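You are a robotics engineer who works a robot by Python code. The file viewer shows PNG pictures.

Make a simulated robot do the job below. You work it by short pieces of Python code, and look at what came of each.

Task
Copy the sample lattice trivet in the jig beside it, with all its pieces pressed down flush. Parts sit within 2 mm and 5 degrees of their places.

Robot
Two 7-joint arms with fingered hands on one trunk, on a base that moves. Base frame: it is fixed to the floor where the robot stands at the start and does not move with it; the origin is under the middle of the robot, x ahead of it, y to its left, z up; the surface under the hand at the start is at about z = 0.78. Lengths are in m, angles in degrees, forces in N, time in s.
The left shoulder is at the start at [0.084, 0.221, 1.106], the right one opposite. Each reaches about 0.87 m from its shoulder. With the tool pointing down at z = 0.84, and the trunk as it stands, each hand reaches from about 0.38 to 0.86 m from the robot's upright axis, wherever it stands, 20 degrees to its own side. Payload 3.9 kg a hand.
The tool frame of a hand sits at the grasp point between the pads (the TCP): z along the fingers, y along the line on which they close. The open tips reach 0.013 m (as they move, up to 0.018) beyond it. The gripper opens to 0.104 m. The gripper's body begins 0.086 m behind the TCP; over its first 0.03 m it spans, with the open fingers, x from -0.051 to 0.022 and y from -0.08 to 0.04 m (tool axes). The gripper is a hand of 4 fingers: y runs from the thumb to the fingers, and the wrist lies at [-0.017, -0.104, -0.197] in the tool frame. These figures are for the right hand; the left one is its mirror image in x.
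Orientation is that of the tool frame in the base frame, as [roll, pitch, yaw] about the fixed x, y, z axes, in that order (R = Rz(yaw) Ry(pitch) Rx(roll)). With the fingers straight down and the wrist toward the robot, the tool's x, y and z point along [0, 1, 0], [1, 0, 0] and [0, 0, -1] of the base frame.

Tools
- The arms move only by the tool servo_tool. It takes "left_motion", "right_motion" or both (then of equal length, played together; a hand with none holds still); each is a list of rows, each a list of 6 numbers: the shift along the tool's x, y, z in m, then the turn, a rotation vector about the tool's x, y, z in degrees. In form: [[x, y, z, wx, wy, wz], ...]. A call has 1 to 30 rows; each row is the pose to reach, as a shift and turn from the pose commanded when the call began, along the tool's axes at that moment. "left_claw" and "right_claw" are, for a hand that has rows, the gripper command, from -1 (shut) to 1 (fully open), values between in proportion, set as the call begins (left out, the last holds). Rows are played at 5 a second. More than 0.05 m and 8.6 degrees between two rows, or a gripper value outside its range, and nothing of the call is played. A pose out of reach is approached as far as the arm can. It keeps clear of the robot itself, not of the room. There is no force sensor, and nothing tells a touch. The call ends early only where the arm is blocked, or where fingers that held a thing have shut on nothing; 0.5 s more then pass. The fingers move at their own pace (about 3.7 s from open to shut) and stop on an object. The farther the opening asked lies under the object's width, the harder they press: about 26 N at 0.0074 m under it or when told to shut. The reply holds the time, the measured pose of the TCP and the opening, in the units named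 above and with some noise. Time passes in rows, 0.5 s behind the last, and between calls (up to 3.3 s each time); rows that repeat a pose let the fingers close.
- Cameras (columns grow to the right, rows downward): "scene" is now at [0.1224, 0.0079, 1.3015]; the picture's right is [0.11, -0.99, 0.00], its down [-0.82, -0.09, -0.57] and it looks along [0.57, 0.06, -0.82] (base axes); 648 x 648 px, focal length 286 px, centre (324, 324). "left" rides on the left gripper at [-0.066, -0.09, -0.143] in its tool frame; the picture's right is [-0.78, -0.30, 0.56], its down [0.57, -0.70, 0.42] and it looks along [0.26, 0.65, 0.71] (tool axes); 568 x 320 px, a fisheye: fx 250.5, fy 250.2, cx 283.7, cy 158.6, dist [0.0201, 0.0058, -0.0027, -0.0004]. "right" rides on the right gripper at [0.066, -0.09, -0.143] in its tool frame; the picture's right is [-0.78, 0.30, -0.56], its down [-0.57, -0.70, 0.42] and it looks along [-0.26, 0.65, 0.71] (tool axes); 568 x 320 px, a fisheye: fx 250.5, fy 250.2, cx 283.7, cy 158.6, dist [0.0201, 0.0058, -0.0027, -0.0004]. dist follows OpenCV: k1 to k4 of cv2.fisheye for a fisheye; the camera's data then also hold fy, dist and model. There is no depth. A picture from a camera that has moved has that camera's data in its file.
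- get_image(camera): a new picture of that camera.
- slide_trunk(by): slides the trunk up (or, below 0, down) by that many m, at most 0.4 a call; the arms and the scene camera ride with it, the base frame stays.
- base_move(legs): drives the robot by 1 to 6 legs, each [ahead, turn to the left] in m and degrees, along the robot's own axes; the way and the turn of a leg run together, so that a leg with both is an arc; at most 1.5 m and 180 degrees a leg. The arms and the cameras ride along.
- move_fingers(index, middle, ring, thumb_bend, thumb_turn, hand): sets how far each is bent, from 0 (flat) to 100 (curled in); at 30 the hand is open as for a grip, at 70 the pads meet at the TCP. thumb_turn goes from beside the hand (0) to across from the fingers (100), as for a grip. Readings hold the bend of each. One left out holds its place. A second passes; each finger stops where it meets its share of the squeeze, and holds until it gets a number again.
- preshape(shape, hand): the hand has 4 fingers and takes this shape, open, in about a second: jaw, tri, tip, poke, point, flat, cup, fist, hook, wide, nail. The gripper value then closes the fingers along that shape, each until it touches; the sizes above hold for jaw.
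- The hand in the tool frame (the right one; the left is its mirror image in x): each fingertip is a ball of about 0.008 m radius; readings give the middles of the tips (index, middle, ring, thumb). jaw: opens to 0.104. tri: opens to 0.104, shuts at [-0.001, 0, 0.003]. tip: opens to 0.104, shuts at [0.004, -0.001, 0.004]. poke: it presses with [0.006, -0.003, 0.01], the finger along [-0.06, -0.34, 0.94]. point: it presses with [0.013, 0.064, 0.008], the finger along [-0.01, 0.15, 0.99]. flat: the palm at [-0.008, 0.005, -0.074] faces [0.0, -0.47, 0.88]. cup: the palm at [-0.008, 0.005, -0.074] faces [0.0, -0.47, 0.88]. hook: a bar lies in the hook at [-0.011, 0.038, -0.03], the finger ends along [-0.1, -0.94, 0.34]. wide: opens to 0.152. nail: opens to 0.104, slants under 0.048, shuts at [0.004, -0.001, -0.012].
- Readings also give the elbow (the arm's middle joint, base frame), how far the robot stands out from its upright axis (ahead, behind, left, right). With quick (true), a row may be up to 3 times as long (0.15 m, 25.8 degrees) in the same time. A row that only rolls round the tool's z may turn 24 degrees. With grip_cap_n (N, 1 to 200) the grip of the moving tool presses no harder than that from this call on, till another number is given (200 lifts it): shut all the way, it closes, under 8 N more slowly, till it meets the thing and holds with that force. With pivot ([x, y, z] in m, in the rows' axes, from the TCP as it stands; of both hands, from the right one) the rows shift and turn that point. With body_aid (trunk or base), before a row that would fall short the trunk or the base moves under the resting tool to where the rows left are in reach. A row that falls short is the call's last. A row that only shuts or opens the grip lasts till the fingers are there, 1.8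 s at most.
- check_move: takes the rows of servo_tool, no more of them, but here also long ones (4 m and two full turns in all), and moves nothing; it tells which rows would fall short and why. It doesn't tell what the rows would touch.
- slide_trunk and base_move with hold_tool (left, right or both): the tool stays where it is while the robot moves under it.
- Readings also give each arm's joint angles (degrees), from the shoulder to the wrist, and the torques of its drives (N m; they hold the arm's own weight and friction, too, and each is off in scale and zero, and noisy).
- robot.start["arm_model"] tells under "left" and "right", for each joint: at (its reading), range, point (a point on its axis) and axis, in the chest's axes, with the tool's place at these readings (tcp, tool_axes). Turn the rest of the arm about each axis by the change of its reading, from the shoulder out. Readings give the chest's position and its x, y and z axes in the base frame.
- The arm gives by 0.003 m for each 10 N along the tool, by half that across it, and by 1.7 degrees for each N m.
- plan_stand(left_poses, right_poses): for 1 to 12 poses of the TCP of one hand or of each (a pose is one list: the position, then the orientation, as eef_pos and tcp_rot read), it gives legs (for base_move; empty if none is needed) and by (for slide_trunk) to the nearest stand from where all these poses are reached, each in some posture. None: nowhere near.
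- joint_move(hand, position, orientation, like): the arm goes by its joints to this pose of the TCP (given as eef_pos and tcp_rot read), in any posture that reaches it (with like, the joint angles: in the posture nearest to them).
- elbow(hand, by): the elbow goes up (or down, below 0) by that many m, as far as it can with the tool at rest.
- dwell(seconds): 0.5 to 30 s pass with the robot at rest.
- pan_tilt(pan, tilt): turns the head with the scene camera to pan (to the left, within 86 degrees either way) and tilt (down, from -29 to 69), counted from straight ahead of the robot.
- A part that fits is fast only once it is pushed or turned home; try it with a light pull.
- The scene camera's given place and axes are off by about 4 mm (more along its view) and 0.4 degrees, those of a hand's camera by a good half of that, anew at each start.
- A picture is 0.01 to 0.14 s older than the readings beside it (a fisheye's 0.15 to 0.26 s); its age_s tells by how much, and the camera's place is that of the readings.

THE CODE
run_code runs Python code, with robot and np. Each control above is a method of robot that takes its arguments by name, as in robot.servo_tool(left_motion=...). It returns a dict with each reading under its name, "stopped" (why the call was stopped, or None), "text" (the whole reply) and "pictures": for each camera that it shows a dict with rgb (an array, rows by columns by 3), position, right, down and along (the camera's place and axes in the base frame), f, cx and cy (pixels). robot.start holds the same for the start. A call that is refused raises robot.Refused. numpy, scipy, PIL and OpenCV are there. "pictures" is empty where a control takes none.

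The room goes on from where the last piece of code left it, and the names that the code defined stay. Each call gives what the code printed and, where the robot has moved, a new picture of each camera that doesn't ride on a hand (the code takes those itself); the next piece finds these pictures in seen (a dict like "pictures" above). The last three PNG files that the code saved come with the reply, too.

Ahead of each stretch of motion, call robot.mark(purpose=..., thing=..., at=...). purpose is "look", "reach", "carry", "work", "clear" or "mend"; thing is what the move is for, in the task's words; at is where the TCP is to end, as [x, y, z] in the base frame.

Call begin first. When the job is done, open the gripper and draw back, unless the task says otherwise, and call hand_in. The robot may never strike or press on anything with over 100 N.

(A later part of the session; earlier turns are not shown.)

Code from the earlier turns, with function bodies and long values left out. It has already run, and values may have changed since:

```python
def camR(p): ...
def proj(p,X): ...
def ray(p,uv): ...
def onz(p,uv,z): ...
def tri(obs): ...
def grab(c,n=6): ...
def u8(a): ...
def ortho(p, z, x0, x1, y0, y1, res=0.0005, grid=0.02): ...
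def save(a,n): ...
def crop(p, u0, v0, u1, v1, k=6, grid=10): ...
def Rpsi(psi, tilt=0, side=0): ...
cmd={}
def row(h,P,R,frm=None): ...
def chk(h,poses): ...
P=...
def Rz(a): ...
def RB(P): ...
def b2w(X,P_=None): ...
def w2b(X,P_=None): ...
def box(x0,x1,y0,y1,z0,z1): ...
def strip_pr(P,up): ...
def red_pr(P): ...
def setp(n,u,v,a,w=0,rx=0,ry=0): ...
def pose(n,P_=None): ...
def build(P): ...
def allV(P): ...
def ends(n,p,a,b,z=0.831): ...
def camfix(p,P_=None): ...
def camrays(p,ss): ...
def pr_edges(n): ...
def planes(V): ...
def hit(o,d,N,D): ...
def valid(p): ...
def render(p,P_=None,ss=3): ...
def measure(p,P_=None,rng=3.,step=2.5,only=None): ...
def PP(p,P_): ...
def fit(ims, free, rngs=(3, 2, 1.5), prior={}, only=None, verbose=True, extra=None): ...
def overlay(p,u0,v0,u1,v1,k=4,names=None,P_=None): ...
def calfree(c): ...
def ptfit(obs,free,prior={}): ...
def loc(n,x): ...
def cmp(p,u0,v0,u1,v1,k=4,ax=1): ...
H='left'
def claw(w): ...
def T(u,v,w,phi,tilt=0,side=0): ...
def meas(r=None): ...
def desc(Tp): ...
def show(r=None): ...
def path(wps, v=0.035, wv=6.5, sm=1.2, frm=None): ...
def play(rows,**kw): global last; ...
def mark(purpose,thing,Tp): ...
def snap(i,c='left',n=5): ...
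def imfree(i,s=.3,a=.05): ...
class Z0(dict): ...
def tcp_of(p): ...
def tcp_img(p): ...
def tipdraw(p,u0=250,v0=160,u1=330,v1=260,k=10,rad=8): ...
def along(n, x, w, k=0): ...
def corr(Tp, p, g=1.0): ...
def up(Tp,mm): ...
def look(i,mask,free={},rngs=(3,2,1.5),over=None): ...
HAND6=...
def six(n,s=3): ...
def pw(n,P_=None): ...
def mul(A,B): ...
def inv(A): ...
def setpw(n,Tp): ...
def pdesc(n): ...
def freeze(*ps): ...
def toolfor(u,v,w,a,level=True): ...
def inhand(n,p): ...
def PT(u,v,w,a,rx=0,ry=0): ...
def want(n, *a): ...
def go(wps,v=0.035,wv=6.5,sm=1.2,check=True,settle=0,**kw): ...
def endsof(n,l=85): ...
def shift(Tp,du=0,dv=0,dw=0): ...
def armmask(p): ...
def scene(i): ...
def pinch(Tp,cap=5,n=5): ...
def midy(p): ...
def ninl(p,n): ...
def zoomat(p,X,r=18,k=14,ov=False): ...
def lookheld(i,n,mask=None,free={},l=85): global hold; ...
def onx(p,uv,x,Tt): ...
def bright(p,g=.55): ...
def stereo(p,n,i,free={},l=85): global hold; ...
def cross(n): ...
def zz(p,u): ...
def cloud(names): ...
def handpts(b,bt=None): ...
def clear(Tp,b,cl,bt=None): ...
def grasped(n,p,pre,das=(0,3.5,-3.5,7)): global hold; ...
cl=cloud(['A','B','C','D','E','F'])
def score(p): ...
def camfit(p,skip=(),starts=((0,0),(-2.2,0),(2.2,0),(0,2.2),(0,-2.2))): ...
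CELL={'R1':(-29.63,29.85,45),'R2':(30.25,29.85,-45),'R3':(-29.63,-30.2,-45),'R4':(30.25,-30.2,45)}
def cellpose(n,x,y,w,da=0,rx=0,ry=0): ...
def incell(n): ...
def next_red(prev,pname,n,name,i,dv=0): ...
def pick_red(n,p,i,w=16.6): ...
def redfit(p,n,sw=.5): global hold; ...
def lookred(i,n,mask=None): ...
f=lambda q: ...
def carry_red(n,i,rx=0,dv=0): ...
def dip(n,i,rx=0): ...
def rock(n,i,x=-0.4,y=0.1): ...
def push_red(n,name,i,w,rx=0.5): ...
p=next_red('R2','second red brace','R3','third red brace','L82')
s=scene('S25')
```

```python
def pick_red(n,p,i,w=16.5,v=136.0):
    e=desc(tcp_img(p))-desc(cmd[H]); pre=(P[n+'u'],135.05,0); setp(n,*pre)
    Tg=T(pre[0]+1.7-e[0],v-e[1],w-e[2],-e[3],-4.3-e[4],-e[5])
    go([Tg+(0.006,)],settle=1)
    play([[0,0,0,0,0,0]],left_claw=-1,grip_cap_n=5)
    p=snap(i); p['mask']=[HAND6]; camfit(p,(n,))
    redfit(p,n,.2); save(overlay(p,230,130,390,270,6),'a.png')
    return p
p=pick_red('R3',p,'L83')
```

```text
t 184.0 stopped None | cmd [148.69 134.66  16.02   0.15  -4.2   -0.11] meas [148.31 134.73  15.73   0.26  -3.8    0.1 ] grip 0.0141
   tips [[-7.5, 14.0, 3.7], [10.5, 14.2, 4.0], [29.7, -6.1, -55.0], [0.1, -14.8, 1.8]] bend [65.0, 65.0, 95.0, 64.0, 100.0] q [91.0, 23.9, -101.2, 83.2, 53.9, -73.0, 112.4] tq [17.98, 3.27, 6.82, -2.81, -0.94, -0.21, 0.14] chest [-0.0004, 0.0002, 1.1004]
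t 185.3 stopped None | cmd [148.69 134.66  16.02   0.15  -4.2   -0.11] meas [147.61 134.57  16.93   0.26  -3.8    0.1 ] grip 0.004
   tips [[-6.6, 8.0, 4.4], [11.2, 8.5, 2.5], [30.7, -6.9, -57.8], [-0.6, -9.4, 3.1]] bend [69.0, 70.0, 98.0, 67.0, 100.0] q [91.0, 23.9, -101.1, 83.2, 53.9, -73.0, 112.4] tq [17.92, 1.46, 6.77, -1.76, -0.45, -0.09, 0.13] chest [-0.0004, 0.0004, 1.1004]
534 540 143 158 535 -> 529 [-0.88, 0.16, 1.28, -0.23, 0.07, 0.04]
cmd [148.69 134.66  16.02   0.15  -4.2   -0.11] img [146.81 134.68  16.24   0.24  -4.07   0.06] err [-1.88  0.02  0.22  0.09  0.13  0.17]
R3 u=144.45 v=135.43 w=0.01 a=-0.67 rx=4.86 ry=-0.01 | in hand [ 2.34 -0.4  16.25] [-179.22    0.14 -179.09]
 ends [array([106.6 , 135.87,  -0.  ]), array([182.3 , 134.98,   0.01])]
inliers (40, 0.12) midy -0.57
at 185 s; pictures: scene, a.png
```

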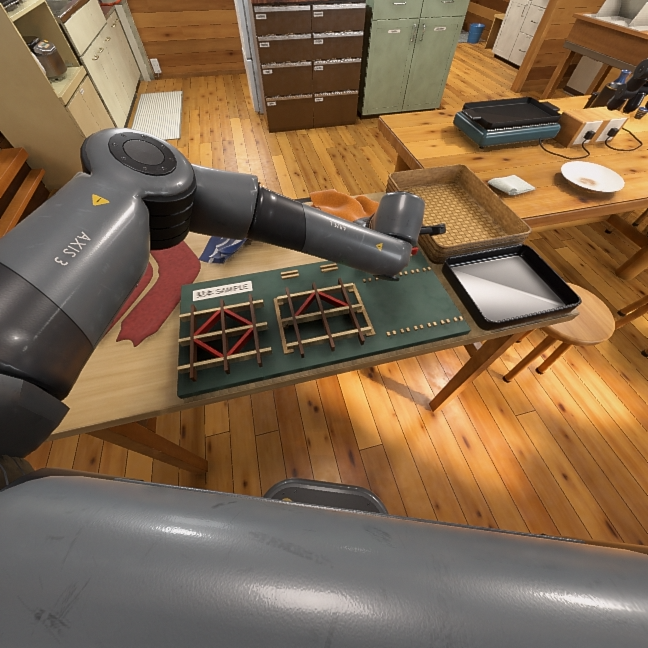

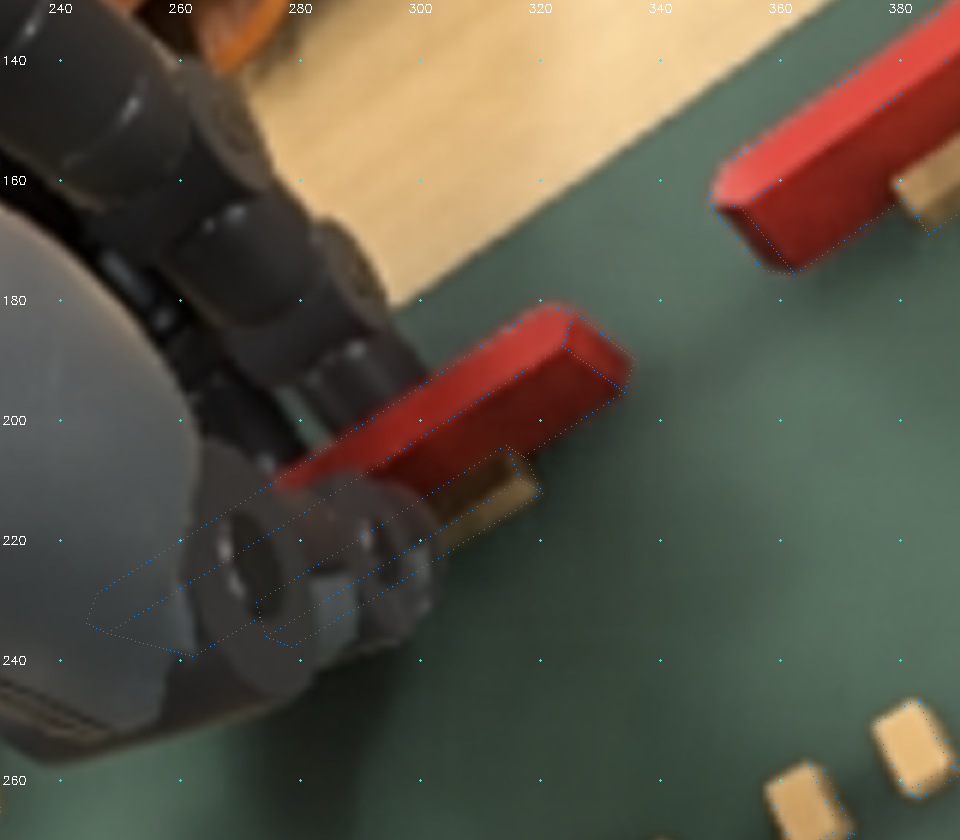

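```python
n='R3'; mark('carry','third red brace',T(*CELL[n][:2],21,-45))
p=carry_red(n,'L84',rx=3,dv=2)
```

```text
[-26.3  -33.81  38.23 -44.06  -2.3   -3.08]
t 189.1 stopped None | cmd [-26.3  -33.81  38.23 -44.06  -2.3   -3.08] meas [-26.63 -34.13  39.73 -43.93  -1.9   -3.1 ] grip 0.0035
   tips [[-6.6, 8.0, 4.4], [11.2, 8.5, 2.5], [30.5, -5.2, -62.1], [1.5, -11.7, 1.7]] bend [70.0, 69.0, 100.0, 68.0, 100.0] q [94.4, 73.3, -119.0, 143.5, 21.3, -47.5, 99.1] tq [11.42, 0.16, 5.96, 0.15, -0.66, -0.06, 0.2] chest [-0.0002, 0.0009, 1.1011]
1184 1182 1179 1181 1186 -> 1184 [-0.74, -0.08, 2.11, -0.02, -0.06, 0.09]
cmd [-26.3  -33.81  38.23 -44.06  -2.3   -3.08] img [-27.08 -34.39  38.1  -43.95  -2.09  -3.  ] err [-0.78 -0.58 -0.13  0.11  0.21  0.08]
expected R3 u=-28.01 v=-33.22 w=21.75 a=-44.97 rx=2.92 ry=-3.10
R3 u=-28.86 v=-33.81 w=21.69 a=-47.05 rx=-0.83 ry=-3.06 | in hand [ 2.54 -1.41 16.26] [ 176.92    0.17 -177.01]
 ends [array([-54.61,  -6.14,  19.67]), array([ -3.11, -61.47,  23.71])]
inliers (43, 0.08) midy -1.72
  hidden end bottom (along-37.85, across, w) [ 3.17 -0.65 19.67] at rim [ 3.17 -0.65]
  seen end bottom (along-37.85, across, w) [ 3.02 -3.36 23.71] at rim [ 3.02 -3.36]
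at 189 s; pictures: scene, a.png
```

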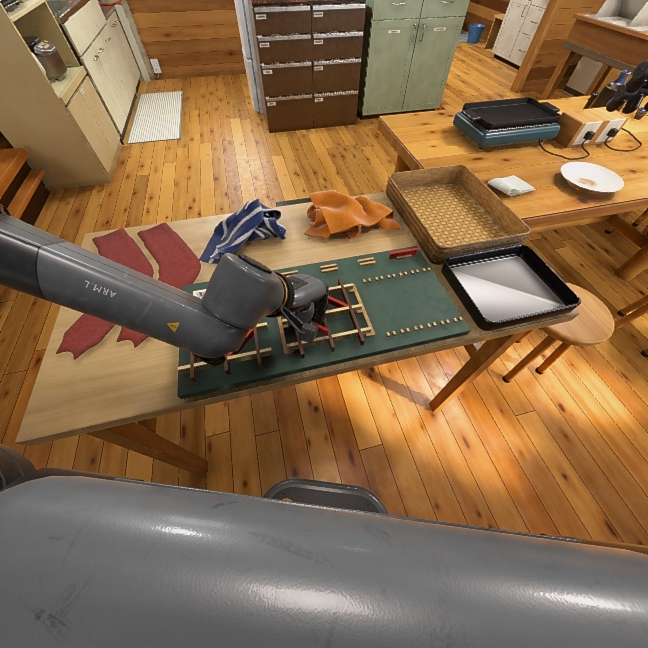

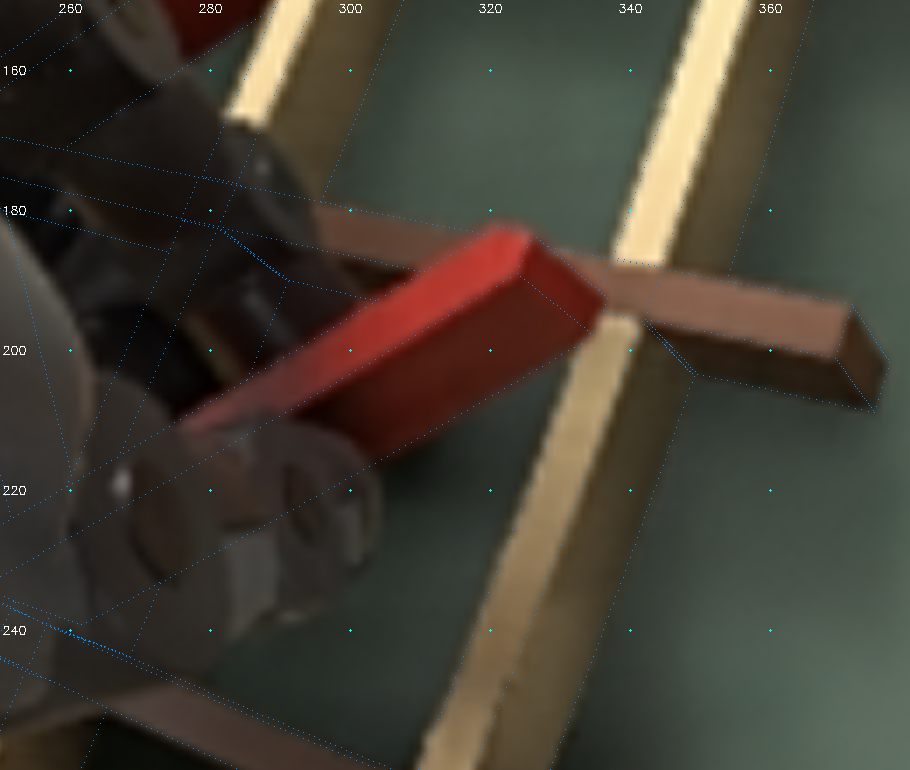

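```python
def dip(n,i,rx=0,x=-0.1,y=0):
    W=[want(n,*cellpose(n,2.0,y,20.7,0,rx,-3))+(0.0015,),want(n,*cellpose(n,1.9,y,18,0,rx,-3))+(0.0015,),want(n,*cellpose(n,x,y,16.9,0,rx,-3))+(0.001,)]
    go(W,sm=.5,wv=1.2,settle=2)
    p=lookred(i,n); incell(n); save(overlay(p,250,150,380,260,7),'a.png'); return p
p=dip('R3','L85',rx=0,y=-0.2)
```

```text
t 191.0 stopped None | cmd [-27.44 -30.36  33.46 -41.97  -3.13  -3.06] meas [-26.85 -29.88  34.53 -41.98  -3.    -2.9 ] grip 0.0033
   tips [[-7.6, 7.1, 3.5], [11.2, 8.5, 2.5], [30.5, -5.2, -62.1], [1.5, -11.7, 1.7]] bend [70.0, 69.0, 100.0, 68.0, 100.0] q [92.4, 72.9, -118.6, 143.0, 18.3, -49.2, 101.5] tq [11.63, 0.7, 6.21, 0.07, -0.7, -0.08, 0.26] chest [-0.0002, 0.0008, 1.1011]
1304 1299 1303 919 1300 -> 1301 [-0.08, -0.77, 1.17, -0.02, -0.04, 0.03]
cmd [-27.44 -30.36  33.46 -41.97  -3.13  -3.06] img [-27.88 -30.07  33.18 -42.06  -3.18  -2.93] err [-0.44  0.29 -0.28 -0.09 -0.05  0.13]
expected R3 u=-29.48 v=-29.30 w=16.76 a=-45.22 rx=0.25 ry=-2.92
R3 u=-29.82 v=-29.22 w=16.75 a=-45.90 rx=1.43 ry=-2.87 | in hand [ 2.85 -1.57 16.24] [ 178.07    0.16 -176.33]
 ends [array([-56.13,  -2.07,  14.85]), array([ -3.52, -56.37,  18.64])]
inliers (44, 0.09) midy -1.95
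  hidden end bottom (along-37.85, across, w) [-0.78  1.15 14.85] at rim [-0.93  1.08]
  seen end bottom (along-37.85, across, w) [-0.88 -0.04 18.64] at rim [-0.88 -0.04]
at 191 s; pictures: scene, a.png
```

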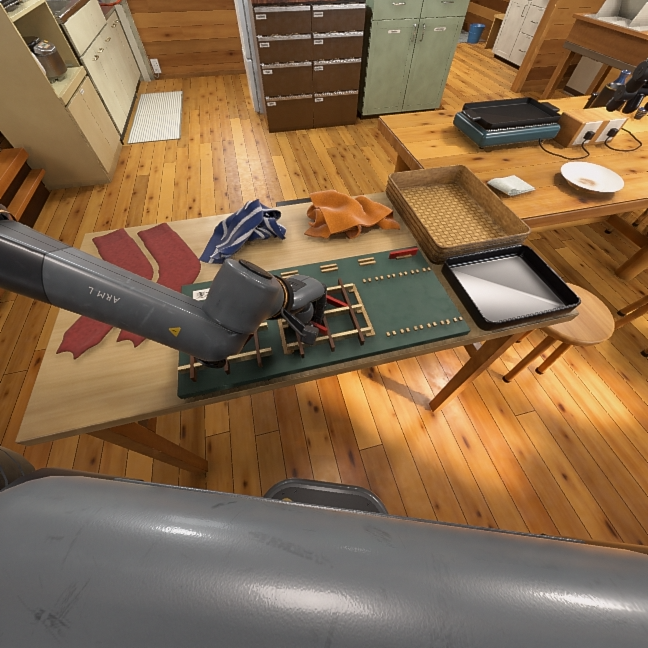

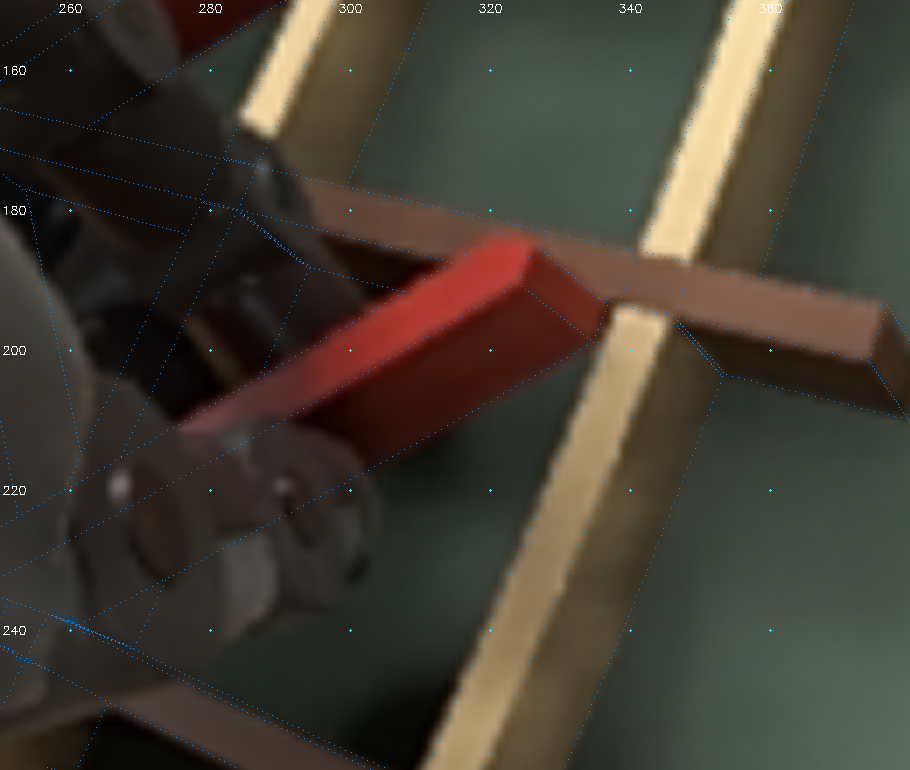

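```python
p=rock('R3','L86',-0.5,0.1)
R_,t_=pose('R3'); assert max((t_+R_@[k*37.85,0,0])[2] for k in (-1,1))<16.3
p=push_red('R3','third red brace','L87',5.6,0.6); save(overlay(p,250,150,380,260,7),'a.png')
```

```text
t 192.7 stopped None | cmd [-26.94 -30.96  29.92 -41.18  -2.01  -1.41] meas [-26.95 -30.7   29.93 -41.08  -1.9   -1.7 ] grip 0.0033
   tips [[-7.6, 7.1, 3.5], [11.2, 8.5, 2.5], [30.5, -5.2, -62.1], [1.5, -11.7, 1.7]] bend [70.0, 69.0, 100.0, 68.0, 100.0] q [93.0, 70.9, -118.4, 142.7, 20.9, -51.5, 101.6] tq [11.87, 0.35, 6.35, 0.1, -0.75, -0.11, 0.23] chest [-0.0001, 0.0008, 1.1011]
1294 1294 1296 450 1295 -> 1294 [-0.11, -1.49, 0.22, -0.04, -0.2, 0.08]
cmd [-26.94 -30.96  29.92 -41.18  -2.01  -1.41] img [-27.68 -30.77  29.09 -41.03  -1.77  -1.79] err [-0.74  0.19 -0.83  0.15  0.24 -0.38]
expected R3 u=-30.15 v=-30.04 w=12.72 a=-44.76 rx=-0.05 ry=-1.83
R3 u=-30.10 v=-29.91 w=12.73 a=-44.59 rx=0.74 ry=-1.79 | in hand [ 2.9  -1.44 16.24] [ 178.86    0.11 -176.5 ]
 ends [array([-57.04,  -3.35,  11.55]), array([ -3.16, -56.47,  13.92])]
inliers (38, 0.09) midy -1.95
  hidden end bottom (along-37.85, across, w) [-0.52 -0.4  11.55] at rim [-0.71 -0.48]
  seen end bottom (along-37.85, across, w) [-0.56  0.14 13.92] at rim [-0.68  0.09]
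t 194.0 stopped None | cmd [-26.23 -31.46  22.69 -41.65  -1.97   0.28] meas [-27.13 -32.34  23.83 -41.64  -2.     0.1 ] grip 0.0033
   tips [[-7.6, 7.1, 3.5], [11.2, 8.5, 2.5], [30.5, -5.2, -62.1], [1.5, -11.7, 1.7]] bend [70.0, 69.0, 100.0, 68.0, 100.0] q [92.5, 69.1, -118.6, 142.2, 19.8, -53.7, 101.6] tq [10.92, -0.73, 5.84, 0.39, -0.71, 0.32, 0.36] chest [-0.0001, 0.001, 1.1011]
1158 1160 1155 487 1162 -> 1160 [-1.45, -0.97, 0.71, -0.06, -0.23, -0.04]
cmd [-26.23 -31.46  22.69 -41.65  -1.97   0.28] img [-26.63 -31.1   23.83 -41.61  -2.03   0.04] err [-0.4   0.36  1.14  0.04 -0.06 -0.24]
expected R3 u=-29.38 v=-29.82 w=7.55 a=-45.12 rx=0.88 ry=0.05
R3 u=-29.79 v=-29.59 w=7.58 a=-44.53 rx=-0.53 ry=-0.16 | in hand [ 3.36 -1.54 16.2 ] [ 177.45    0.3  -177.09]
 ends [array([-56.78,  -3.04,   7.48]), array([ -2.81, -56.13,   7.69])]
inliers (31, 0.11) midy -1.95
  hidden end bottom (along-37.85, across, w) [-0.55  0.01  7.48] at rim [-0.58  0.1 ]
  seen end bottom (along-37.85, across, w) [-0.55  0.63  7.69] at rim [-0.58  0.73]
 idx 4.6(D) mat 12.0; mid 3.9(B) mat 11.9; th 10.5(A) mat 12.4; |  idx 1.6(D) mat 12.2; mid 1.3(B) mat 12.1; th 6.8(A) mat 12.2;
at 194 s; pictures: scene, a.png
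```

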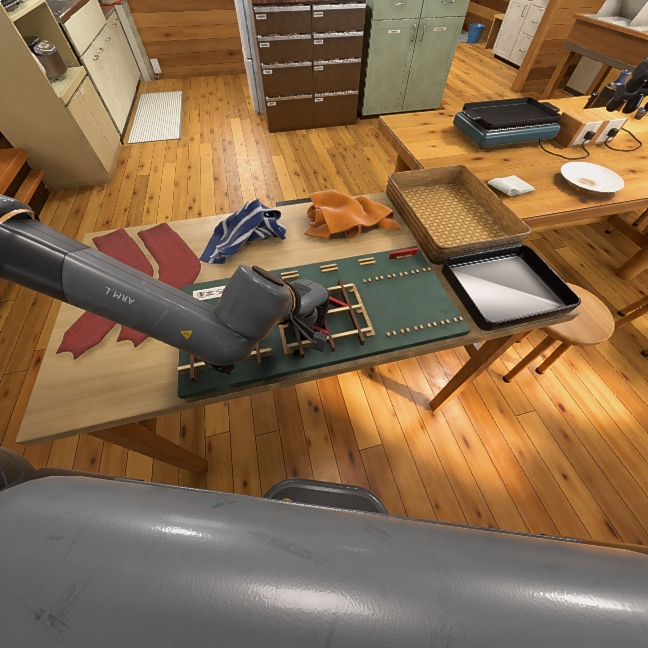

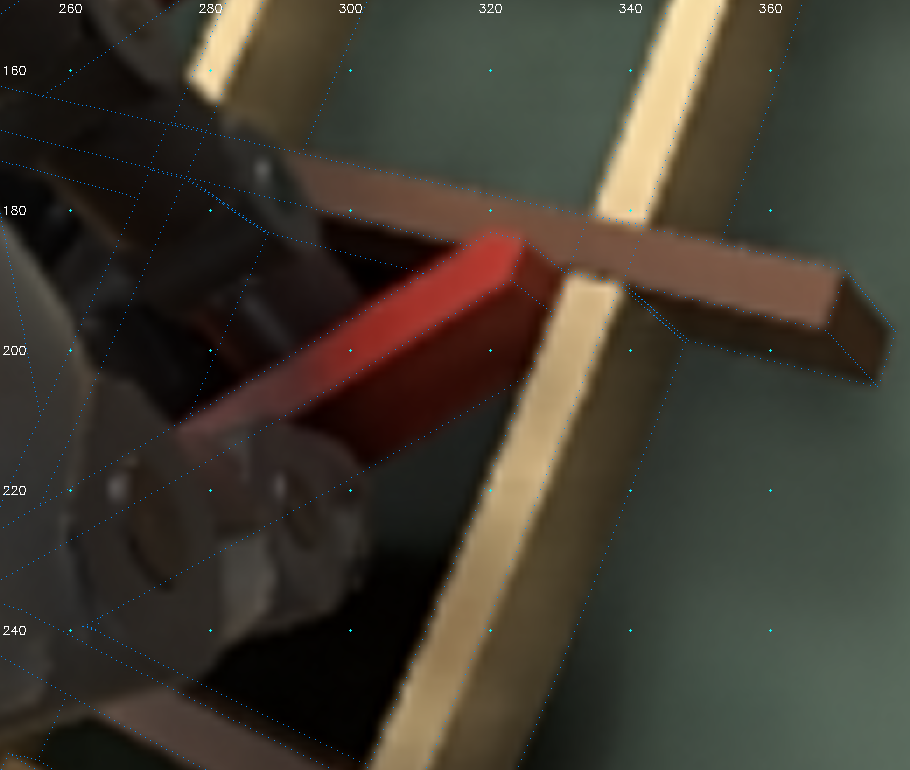

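```python
p=next_red('R3','third red brace','R4','fourth red brace','L88',dv=0.6)
s=scene('S26'); save(overlay(s,270,275,380,365,9),'a.png'); save(overlay(p,200,0,568,320,3),'c.png')
```

```text
t 195.3 stopped None | cmd [-26.23 -31.46  22.69 -41.65  -1.97   0.28] meas [-25.16 -32.76  23.53 -41.64  -2.     0.1 ] grip 0.0132
   tips [[-7.3, 14.1, 4.2], [10.2, 14.2, 2.5], [30.7, -6.5, -56.2], [0.1, -15.3, 3.0]] bend [65.0, 66.0, 96.0, 65.0, 100.0] q [92.4, 69.0, -118.6, 142.2, 19.8, -53.6, 101.7] tq [11.63, 0.92, 6.3, 0.15, -0.77, -0.17, 0.18] chest [-0.0002, 0.0008, 1.1011]
t 198.9 stopped None | cmd [241.64 135.69  36.    -0.15  -4.     0.  ] meas [241.1  136.71  35.03  -0.35  -3.7    0.3 ] grip 0.0131
   tips [[-7.3, 14.1, 4.2], [10.2, 14.2, 2.5], [30.2, -7.0, -54.2], [0.1, -15.3, 3.0]] bend [65.0, 66.0, 95.0, 65.0, 100.0] q [97.7, 1.8, -106.3, 52.7, 70.2, -67.0, 102.4] tq [19.01, 6.09, 4.44, -4.05, -0.92, -0.02, 0.32] chest [0.0001, -0.0016, 1.1007]
290 281 99 114 289 -> 290 [-0.14, -0.78, -0.3, -0.12, -0.08, -0.02]
cmd [241.64 135.69  36.    -0.15  -4.     0.  ] img [240.37 136.23  35.58  -0.48  -3.84   0.22] err [-1.27  0.54 -0.42 -0.33  0.16  0.22]
R4 u=239.35 v=135.00 w=0.00 a=-0.20 rx=0.02 ry=0.00
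at 199 s; pictures: scene, b.png, a.png, c.png
```

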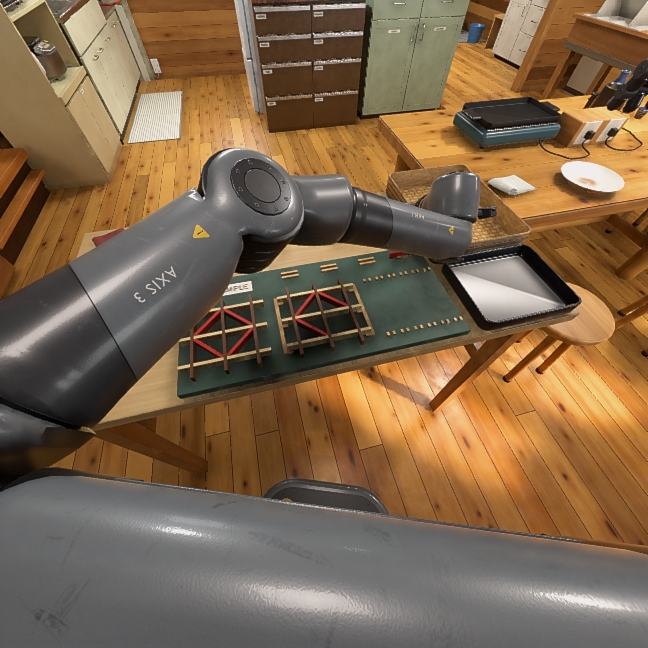

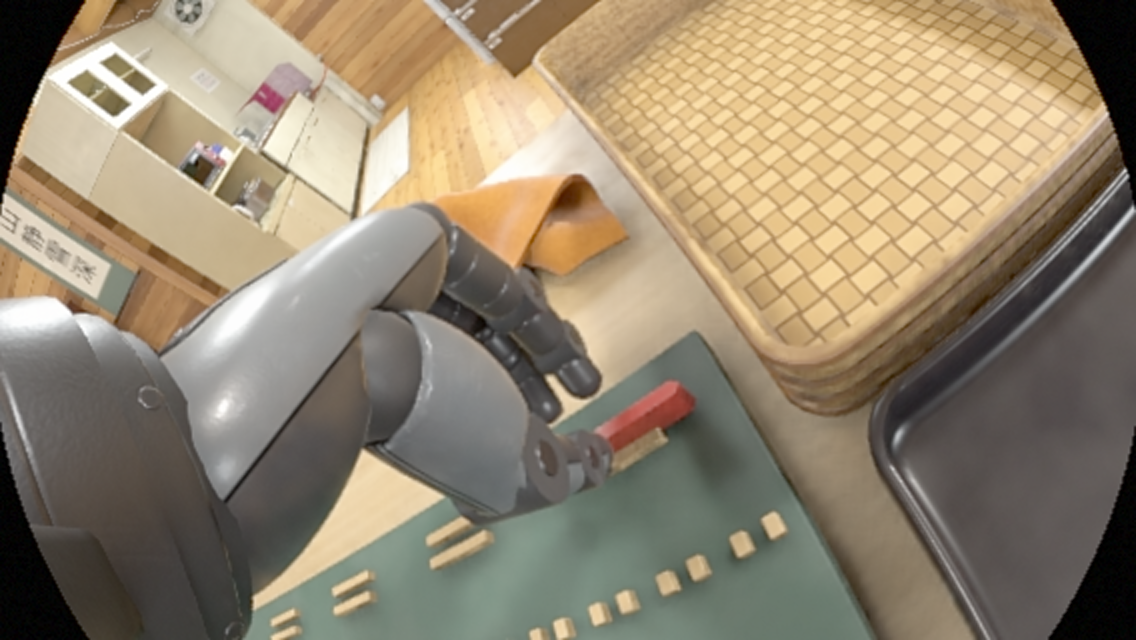

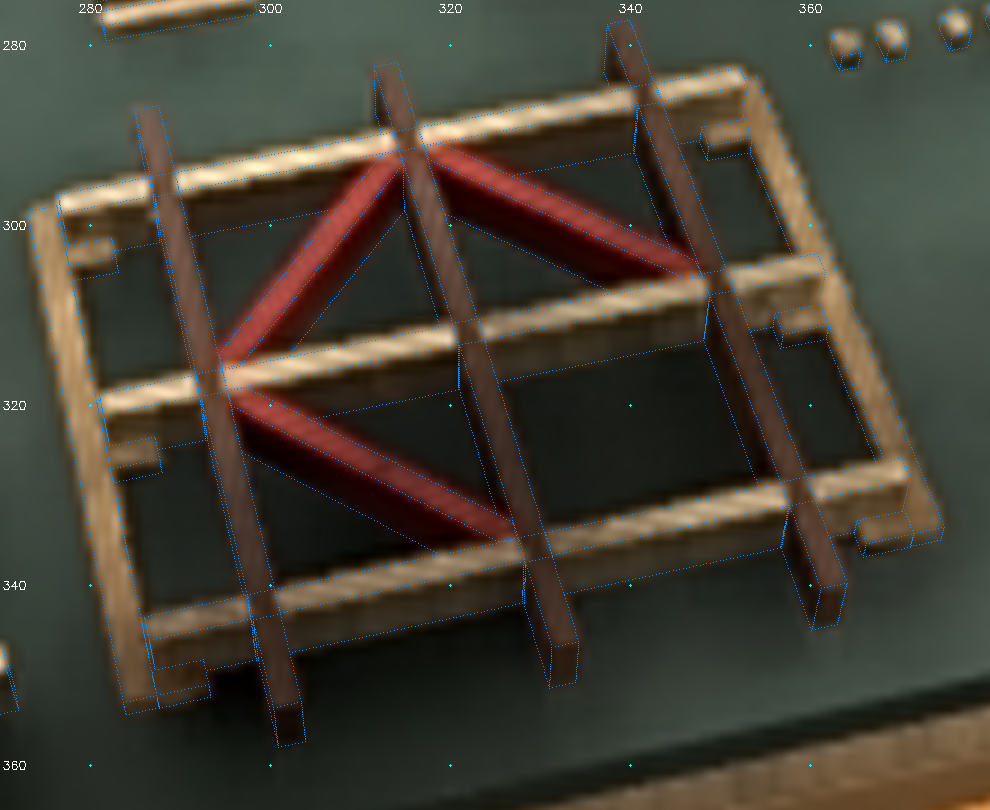

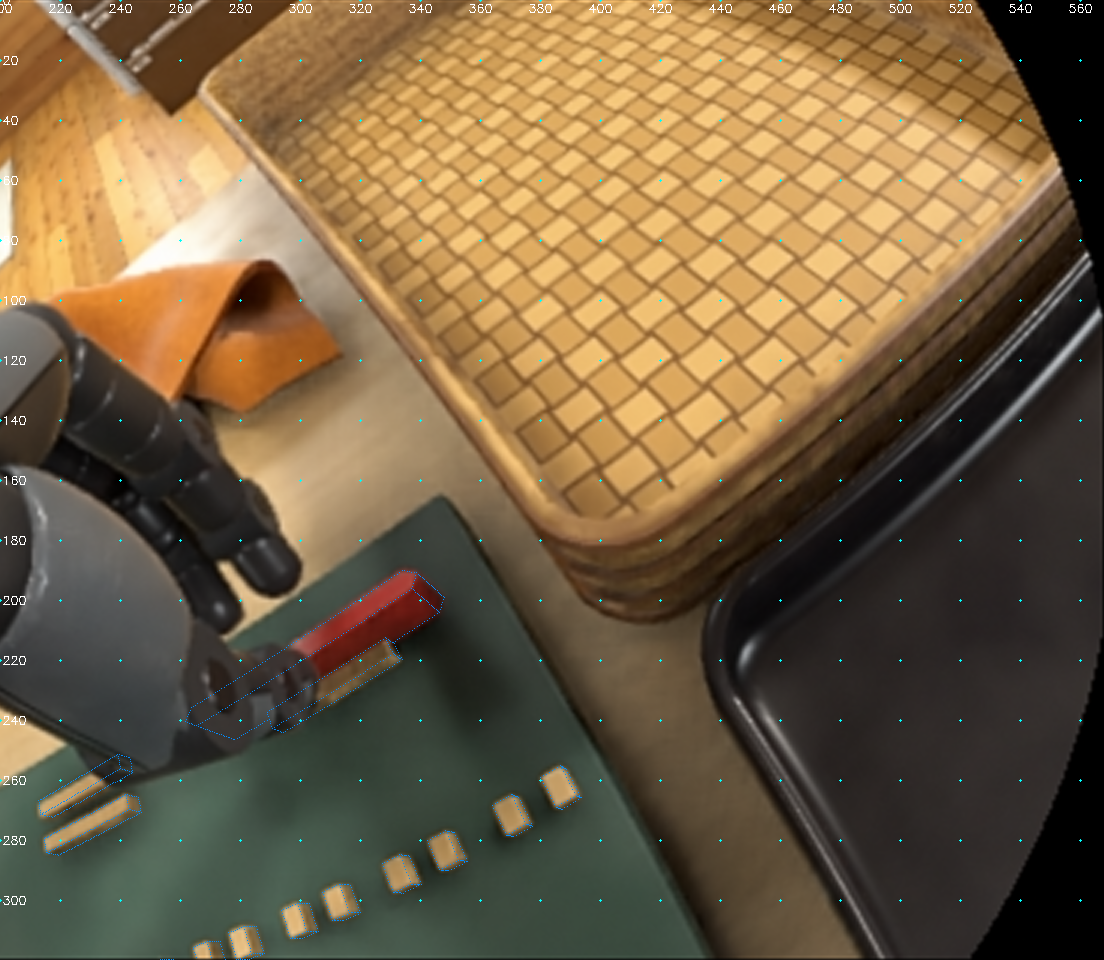

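```python
p=pick_red('R4',p,'L89',w=16.1,v=136.1)
n='R4'; Th=want(n,*cellpose(n,1.5,0,22,0,P[n+'rx']*.65,-3)); print(desc(Th))
print(robot.check_move(left_motion=[row(H,*up(cmd[H],32)),row(H,*up(Th,11)),row(H,*up(Th,-20))])['text']); print(robot.start['arm_model']['left']['range'])
```

```text
t 200.4 stopped None | cmd [242.34 135.53  16.67   0.36  -4.48  -0.26] meas [242.65 135.71  16.43   0.16  -4.3    0.1 ] grip 0.0131
   tips [[-7.3, 14.1, 4.2], [10.2, 14.2, 2.5], [30.2, -7.0, -54.2], [0.1, -15.3, 3.0]] bend [65.0, 66.0, 95.0, 65.0, 100.0] q [96.5, -0.5, -109.0, 50.3, 70.6, -65.4, 103.9] tq [18.59, 5.41, 4.44, -4.68, -0.84, -0.3, 0.22] chest [0.0006, -0.0014, 1.1013]
t 201.7 stopped None | cmd [242.34 135.53  16.67   0.36  -4.48  -0.26] meas [242.31 135.94  17.53   0.26  -4.3    0.1 ] grip 0.0024
   tips [[-7.2, 7.8, 4.0], [10.7, 7.9, 3.3], [30.0, -7.3, -57.3], [0.1, -11.1, 3.3]] bend [70.0, 70.0, 98.0, 68.0, 100.0] q [96.6, -0.4, -109.0, 50.3, 70.6, -65.5, 103.9] tq [17.84, 4.96, 4.19, -3.86, -0.69, -0.08, 0.28] chest [0.0006, -0.0013, 1.1013]
251 243 71 101 251 -> 252 [-0.75, 0.36, 1.71, -0.11, -0.08, 0.03]
cmd [242.34 135.53  16.67   0.36  -4.48  -0.26] img [240.79 135.64  17.06   0.03  -4.34   0.14] err [-1.55  0.11  0.39 -0.33  0.14  0.4 ]
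R4 u=239.34 v=135.43 w=0.01 a=0.27 rx=4.63 ry=-0.01 | in hand [ 1.41 -1.5  16.99] [-179.71    0.13  179.76]
 ends [array([201.49, 135.25,   0.  ]), array([277.19, 135.61,   0.01])]
inliers (33, 0.11) midy -1.63
[ 32.42 -27.24  38.79  45.24  -2.85  -3.26]
every row is in reach
left fingertips at the last pose, as now bent (base frame): [[0.472, 0.012, 0.815], [0.456, 0.019, 0.814], [0.428, 0.012, 0.874], [0.458, -0.003, 0.815]]
[[-66.0, 170.0], [-23.0, 147.0], [-147.0, 147.0], [2.0, 144.0], [-164.0, 164.0], [-115.0, 115.0], [-172.0, 172.0]]
at 202 s; pictures: scene, a.png
```

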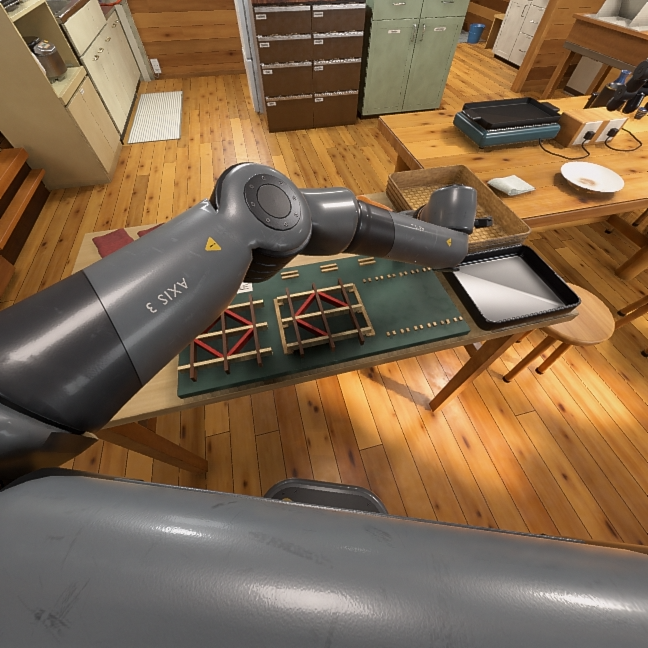

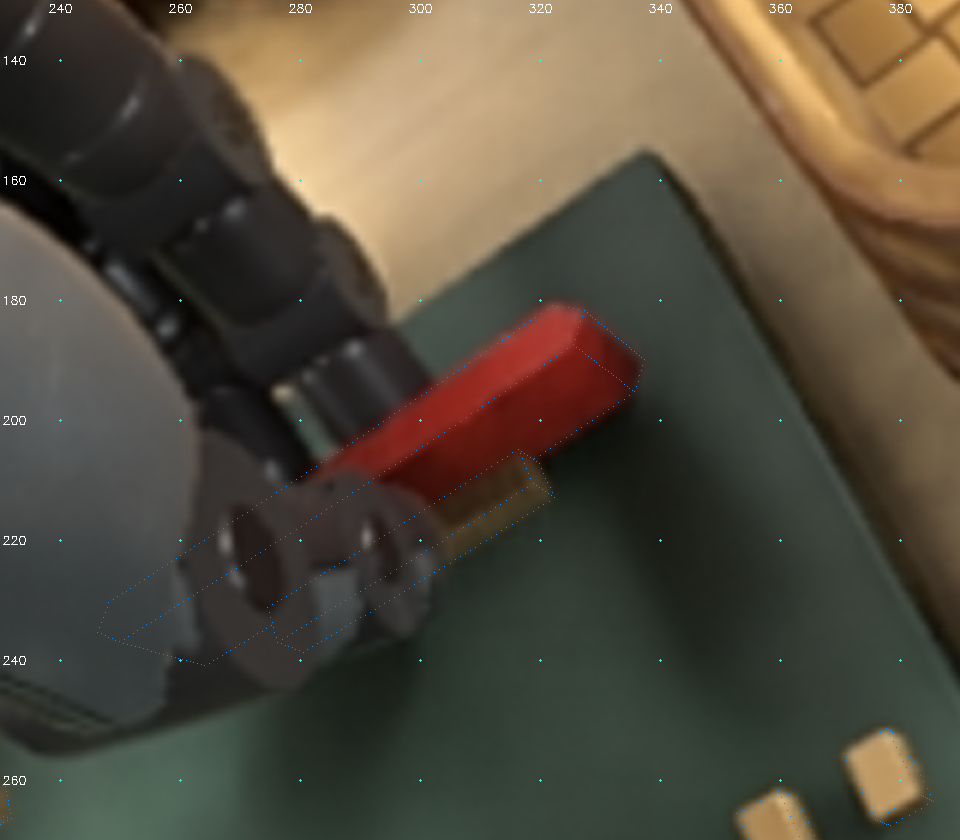

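```python
n='R4'; mark('carry','fourth red brace',T(*CELL[n][:2],21,45))
p=carry_red(n,'L90',rx=3,dv=1.5)
```

```text
[ 32.41 -27.24  38.79  45.24  -2.84  -3.26]
t 205.7 stopped None | cmd [ 32.41 -27.24  38.79  45.24  -2.84  -3.26] meas [ 32.52 -28.74  40.63  45.11  -2.6   -3.1 ] grip 0.0024
   tips [[-7.8, 7.4, 3.5], [10.9, 8.7, 4.8], [29.6, -4.9, -63.1], [0.7, -11.0, 3.3]] bend [70.0, 69.0, 100.0, 68.0, 100.0] q [104.0, 28.9, -102.3, 116.1, 84.9, -97.5, 172.1] tq [14.08, 2.8, 6.5, -2.42, -0.72, -0.84, 0.21] chest [0.0009, 0.0002, 1.0993]
1096 1103 578 459 1094 -> 1097 [-1.88, -0.86, 1.85, -0.11, -0.26, 0.09]
cmd [ 32.41 -27.24  38.79  45.24  -2.84  -3.26] img [ 31.24 -28.02  38.99  45.02  -2.56  -3.28] err [-1.17 -0.78  0.2  -0.22  0.28 -0.02]
expected R4 u=31.45 v=-28.85 w=21.90 a=45.10 rx=2.84 ry=-3.41
R4 u=31.92 v=-29.77 w=21.85 a=43.15 rx=1.14 ry=-3.10 | in hand [ 1.73 -2.49 16.98] [ 178.48   -0.1  -178.27]
 ends [array([  4.35, -55.62,  19.8 ]), array([59.5 , -3.93, 23.89])]
inliers (46, 0.11) midy -1.47
  hidden end bottom (along-37.85, across, w) [ 1.56  0.34 19.8 ] at rim [1.56 0.34]
  seen end bottom (along-37.85, across, w) [ 1.41 -2.1  23.89] at rim [ 1.41 -2.1 ]
at 206 s; pictures: scene, a.png
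```

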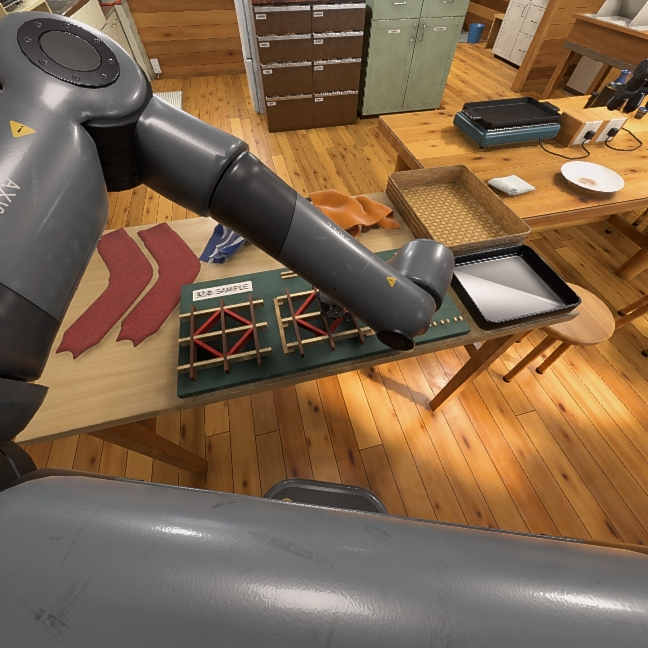

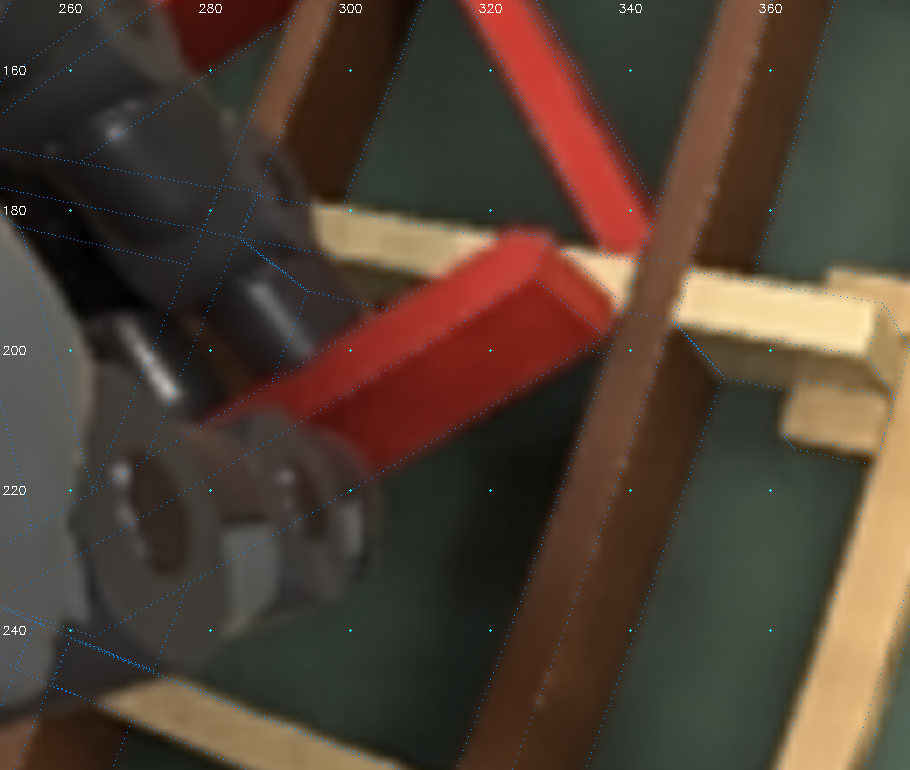

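```python
print(robot.check_move(left_motion=[row(H,*want(n,*cellpose(n,0,0,17,0,0,-3))),row(H,*want(n,*cellpose(n,0,0,4,0.5,0,0)))])['text'][:120])
p=dip('R4','L91',rx=0.3,x=-0.2,y=0)
```

```text
every row is in reach
left fingertips at the last pose, as now bent (base frame): [[0.471, 0.012, 0.817], [0.456, 0.021,
t 207.6 stopped None | cmd [ 30.36 -27.6   33.81  47.04  -2.    -3.13] meas [ 29.1  -28.74  35.13  47.06  -2.    -2.8 ] grip 0.0008
   tips [[-7.8, 7.4, 3.5], [11.1, 8.1, 4.5], [29.6, -4.9, -63.1], [0.0, -12.5, 2.2]] bend [70.0, 69.0, 100.0, 69.0, 100.0] q [94.1, 30.3, -95.6, 115.7, 79.4, -105.5, 172.2] tq [14.81, 1.76, 6.85, -1.28, -0.66, -0.87, 0.3] chest [-0.0002, -0.0003, 1.1016]
1093 1156 346 415 1113 -> 1164 [-2.76, 0.33, 2.63, -0.22, -0.3, 0.17]
cmd [ 30.36 -27.6   33.81  47.04  -2.    -3.13] img [ 27.52 -28.    34.17  46.98  -2.11  -3.07] err [-2.84 -0.4   0.36 -0.06 -0.11  0.06]
expected R4 u=28.33 v=-29.87 w=17.05 a=45.15 rx=0.68 ry=-2.90
R4 u=28.56 v=-29.86 w=17.06 a=45.67 rx=1.61 ry=-3.18 | in hand [ 1.56 -2.65 16.97] [ 179.44    0.16 -178.8 ]
 ends [array([  2.15, -56.89,  14.96]), array([54.97, -2.83, 19.15])]
inliers (43, 0.1) midy -2.38
  hidden end bottom (along-37.85, across, w) [-0.9   1.   14.96] at rim [-1.05  0.91]
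  seen end bottom (along-37.85, across, w) [-1.02  1.88 19.15] at rim [-1.02  1.88]
at 208 s; pictures: scene, a.png
```

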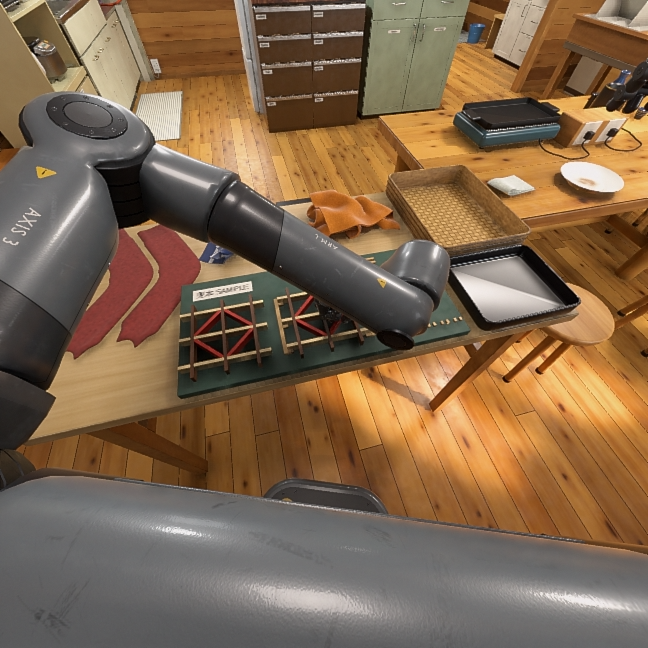

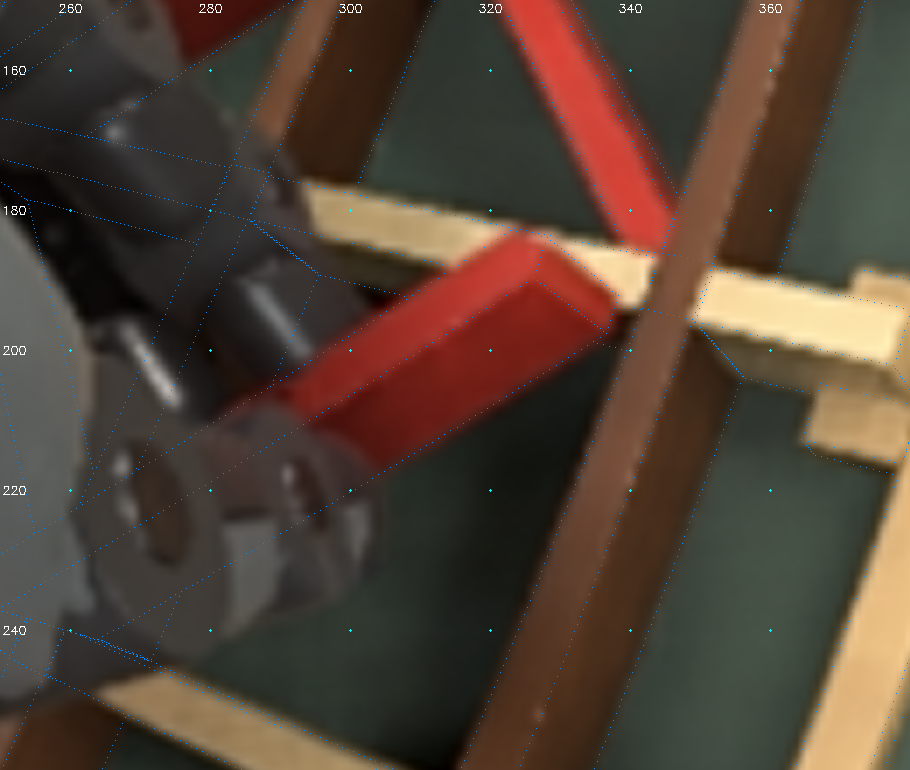

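```python
W=[want(n,*cellpose(n,-0.6,0.15,16.6,0,0.8,-3.1))+(0.0007,),want(n,*cellpose(n,-0.55,0.1,13.3,0,0.5,-1.4))+(0.001,)]
go(W,sm=.5,wv=.6,settle=2)
p=lookred('L92',n); incell(n); save(overlay(p,250,150,380,260,7),'a.png')
```

```text
t 209.5 stopped None | cmd [ 31.76 -27.68  29.95  46.28  -0.94  -1.32] meas [ 32.51 -28.2   31.33  46.19  -0.8   -1.6 ] grip 0.0007
   tips [[-7.8, 7.4, 3.5], [11.1, 8.1, 4.5], [29.6, -4.9, -63.1], [0.0, -12.5, 2.2]] bend [70.0, 69.0, 100.0, 69.0, 100.0] q [97.0, 30.2, -97.9, 114.9, 81.9, -101.6, 170.5] tq [14.98, 2.95, 6.97, -2.1, -0.82, -0.82, 0.26] chest [-0.0007, -0.0009, 1.0994]
1133 1136 1093 1136 1129 -> 1136 [-0.54, 0.34, 1.16, -0.11, -0.22, 0.02]
cmd [ 31.76 -27.68  29.95  46.28  -0.94  -1.32] img [ 29.81 -27.62  29.93  46.12  -0.8   -1.68] err [-1.95  0.06 -0.02 -0.16  0.14 -0.36]
expected R4 u=30.81 v=-30.07 w=12.89 a=44.90 rx=0.27 ry=-1.83
R4 u=30.64 v=-30.01 w=12.92 a=45.43 rx=1.44 ry=-2.01 | in hand [ 1.64 -2.49 16.94] [-179.37    0.33 -179.34]
 ends [array([  4.1 , -56.96,  11.6 ]), array([57.19, -3.06, 14.25])]
inliers (40, 0.12) midy -2.38
  hidden end bottom (along-37.85, across, w) [ 0.44 -0.43 11.6 ] at rim [ 0.22 -0.59]
  seen end bottom (along-37.85, across, w) [ 0.39  0.14 14.25] at rim [0.26 0.05]
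at 210 s; pictures: scene, a.png
```

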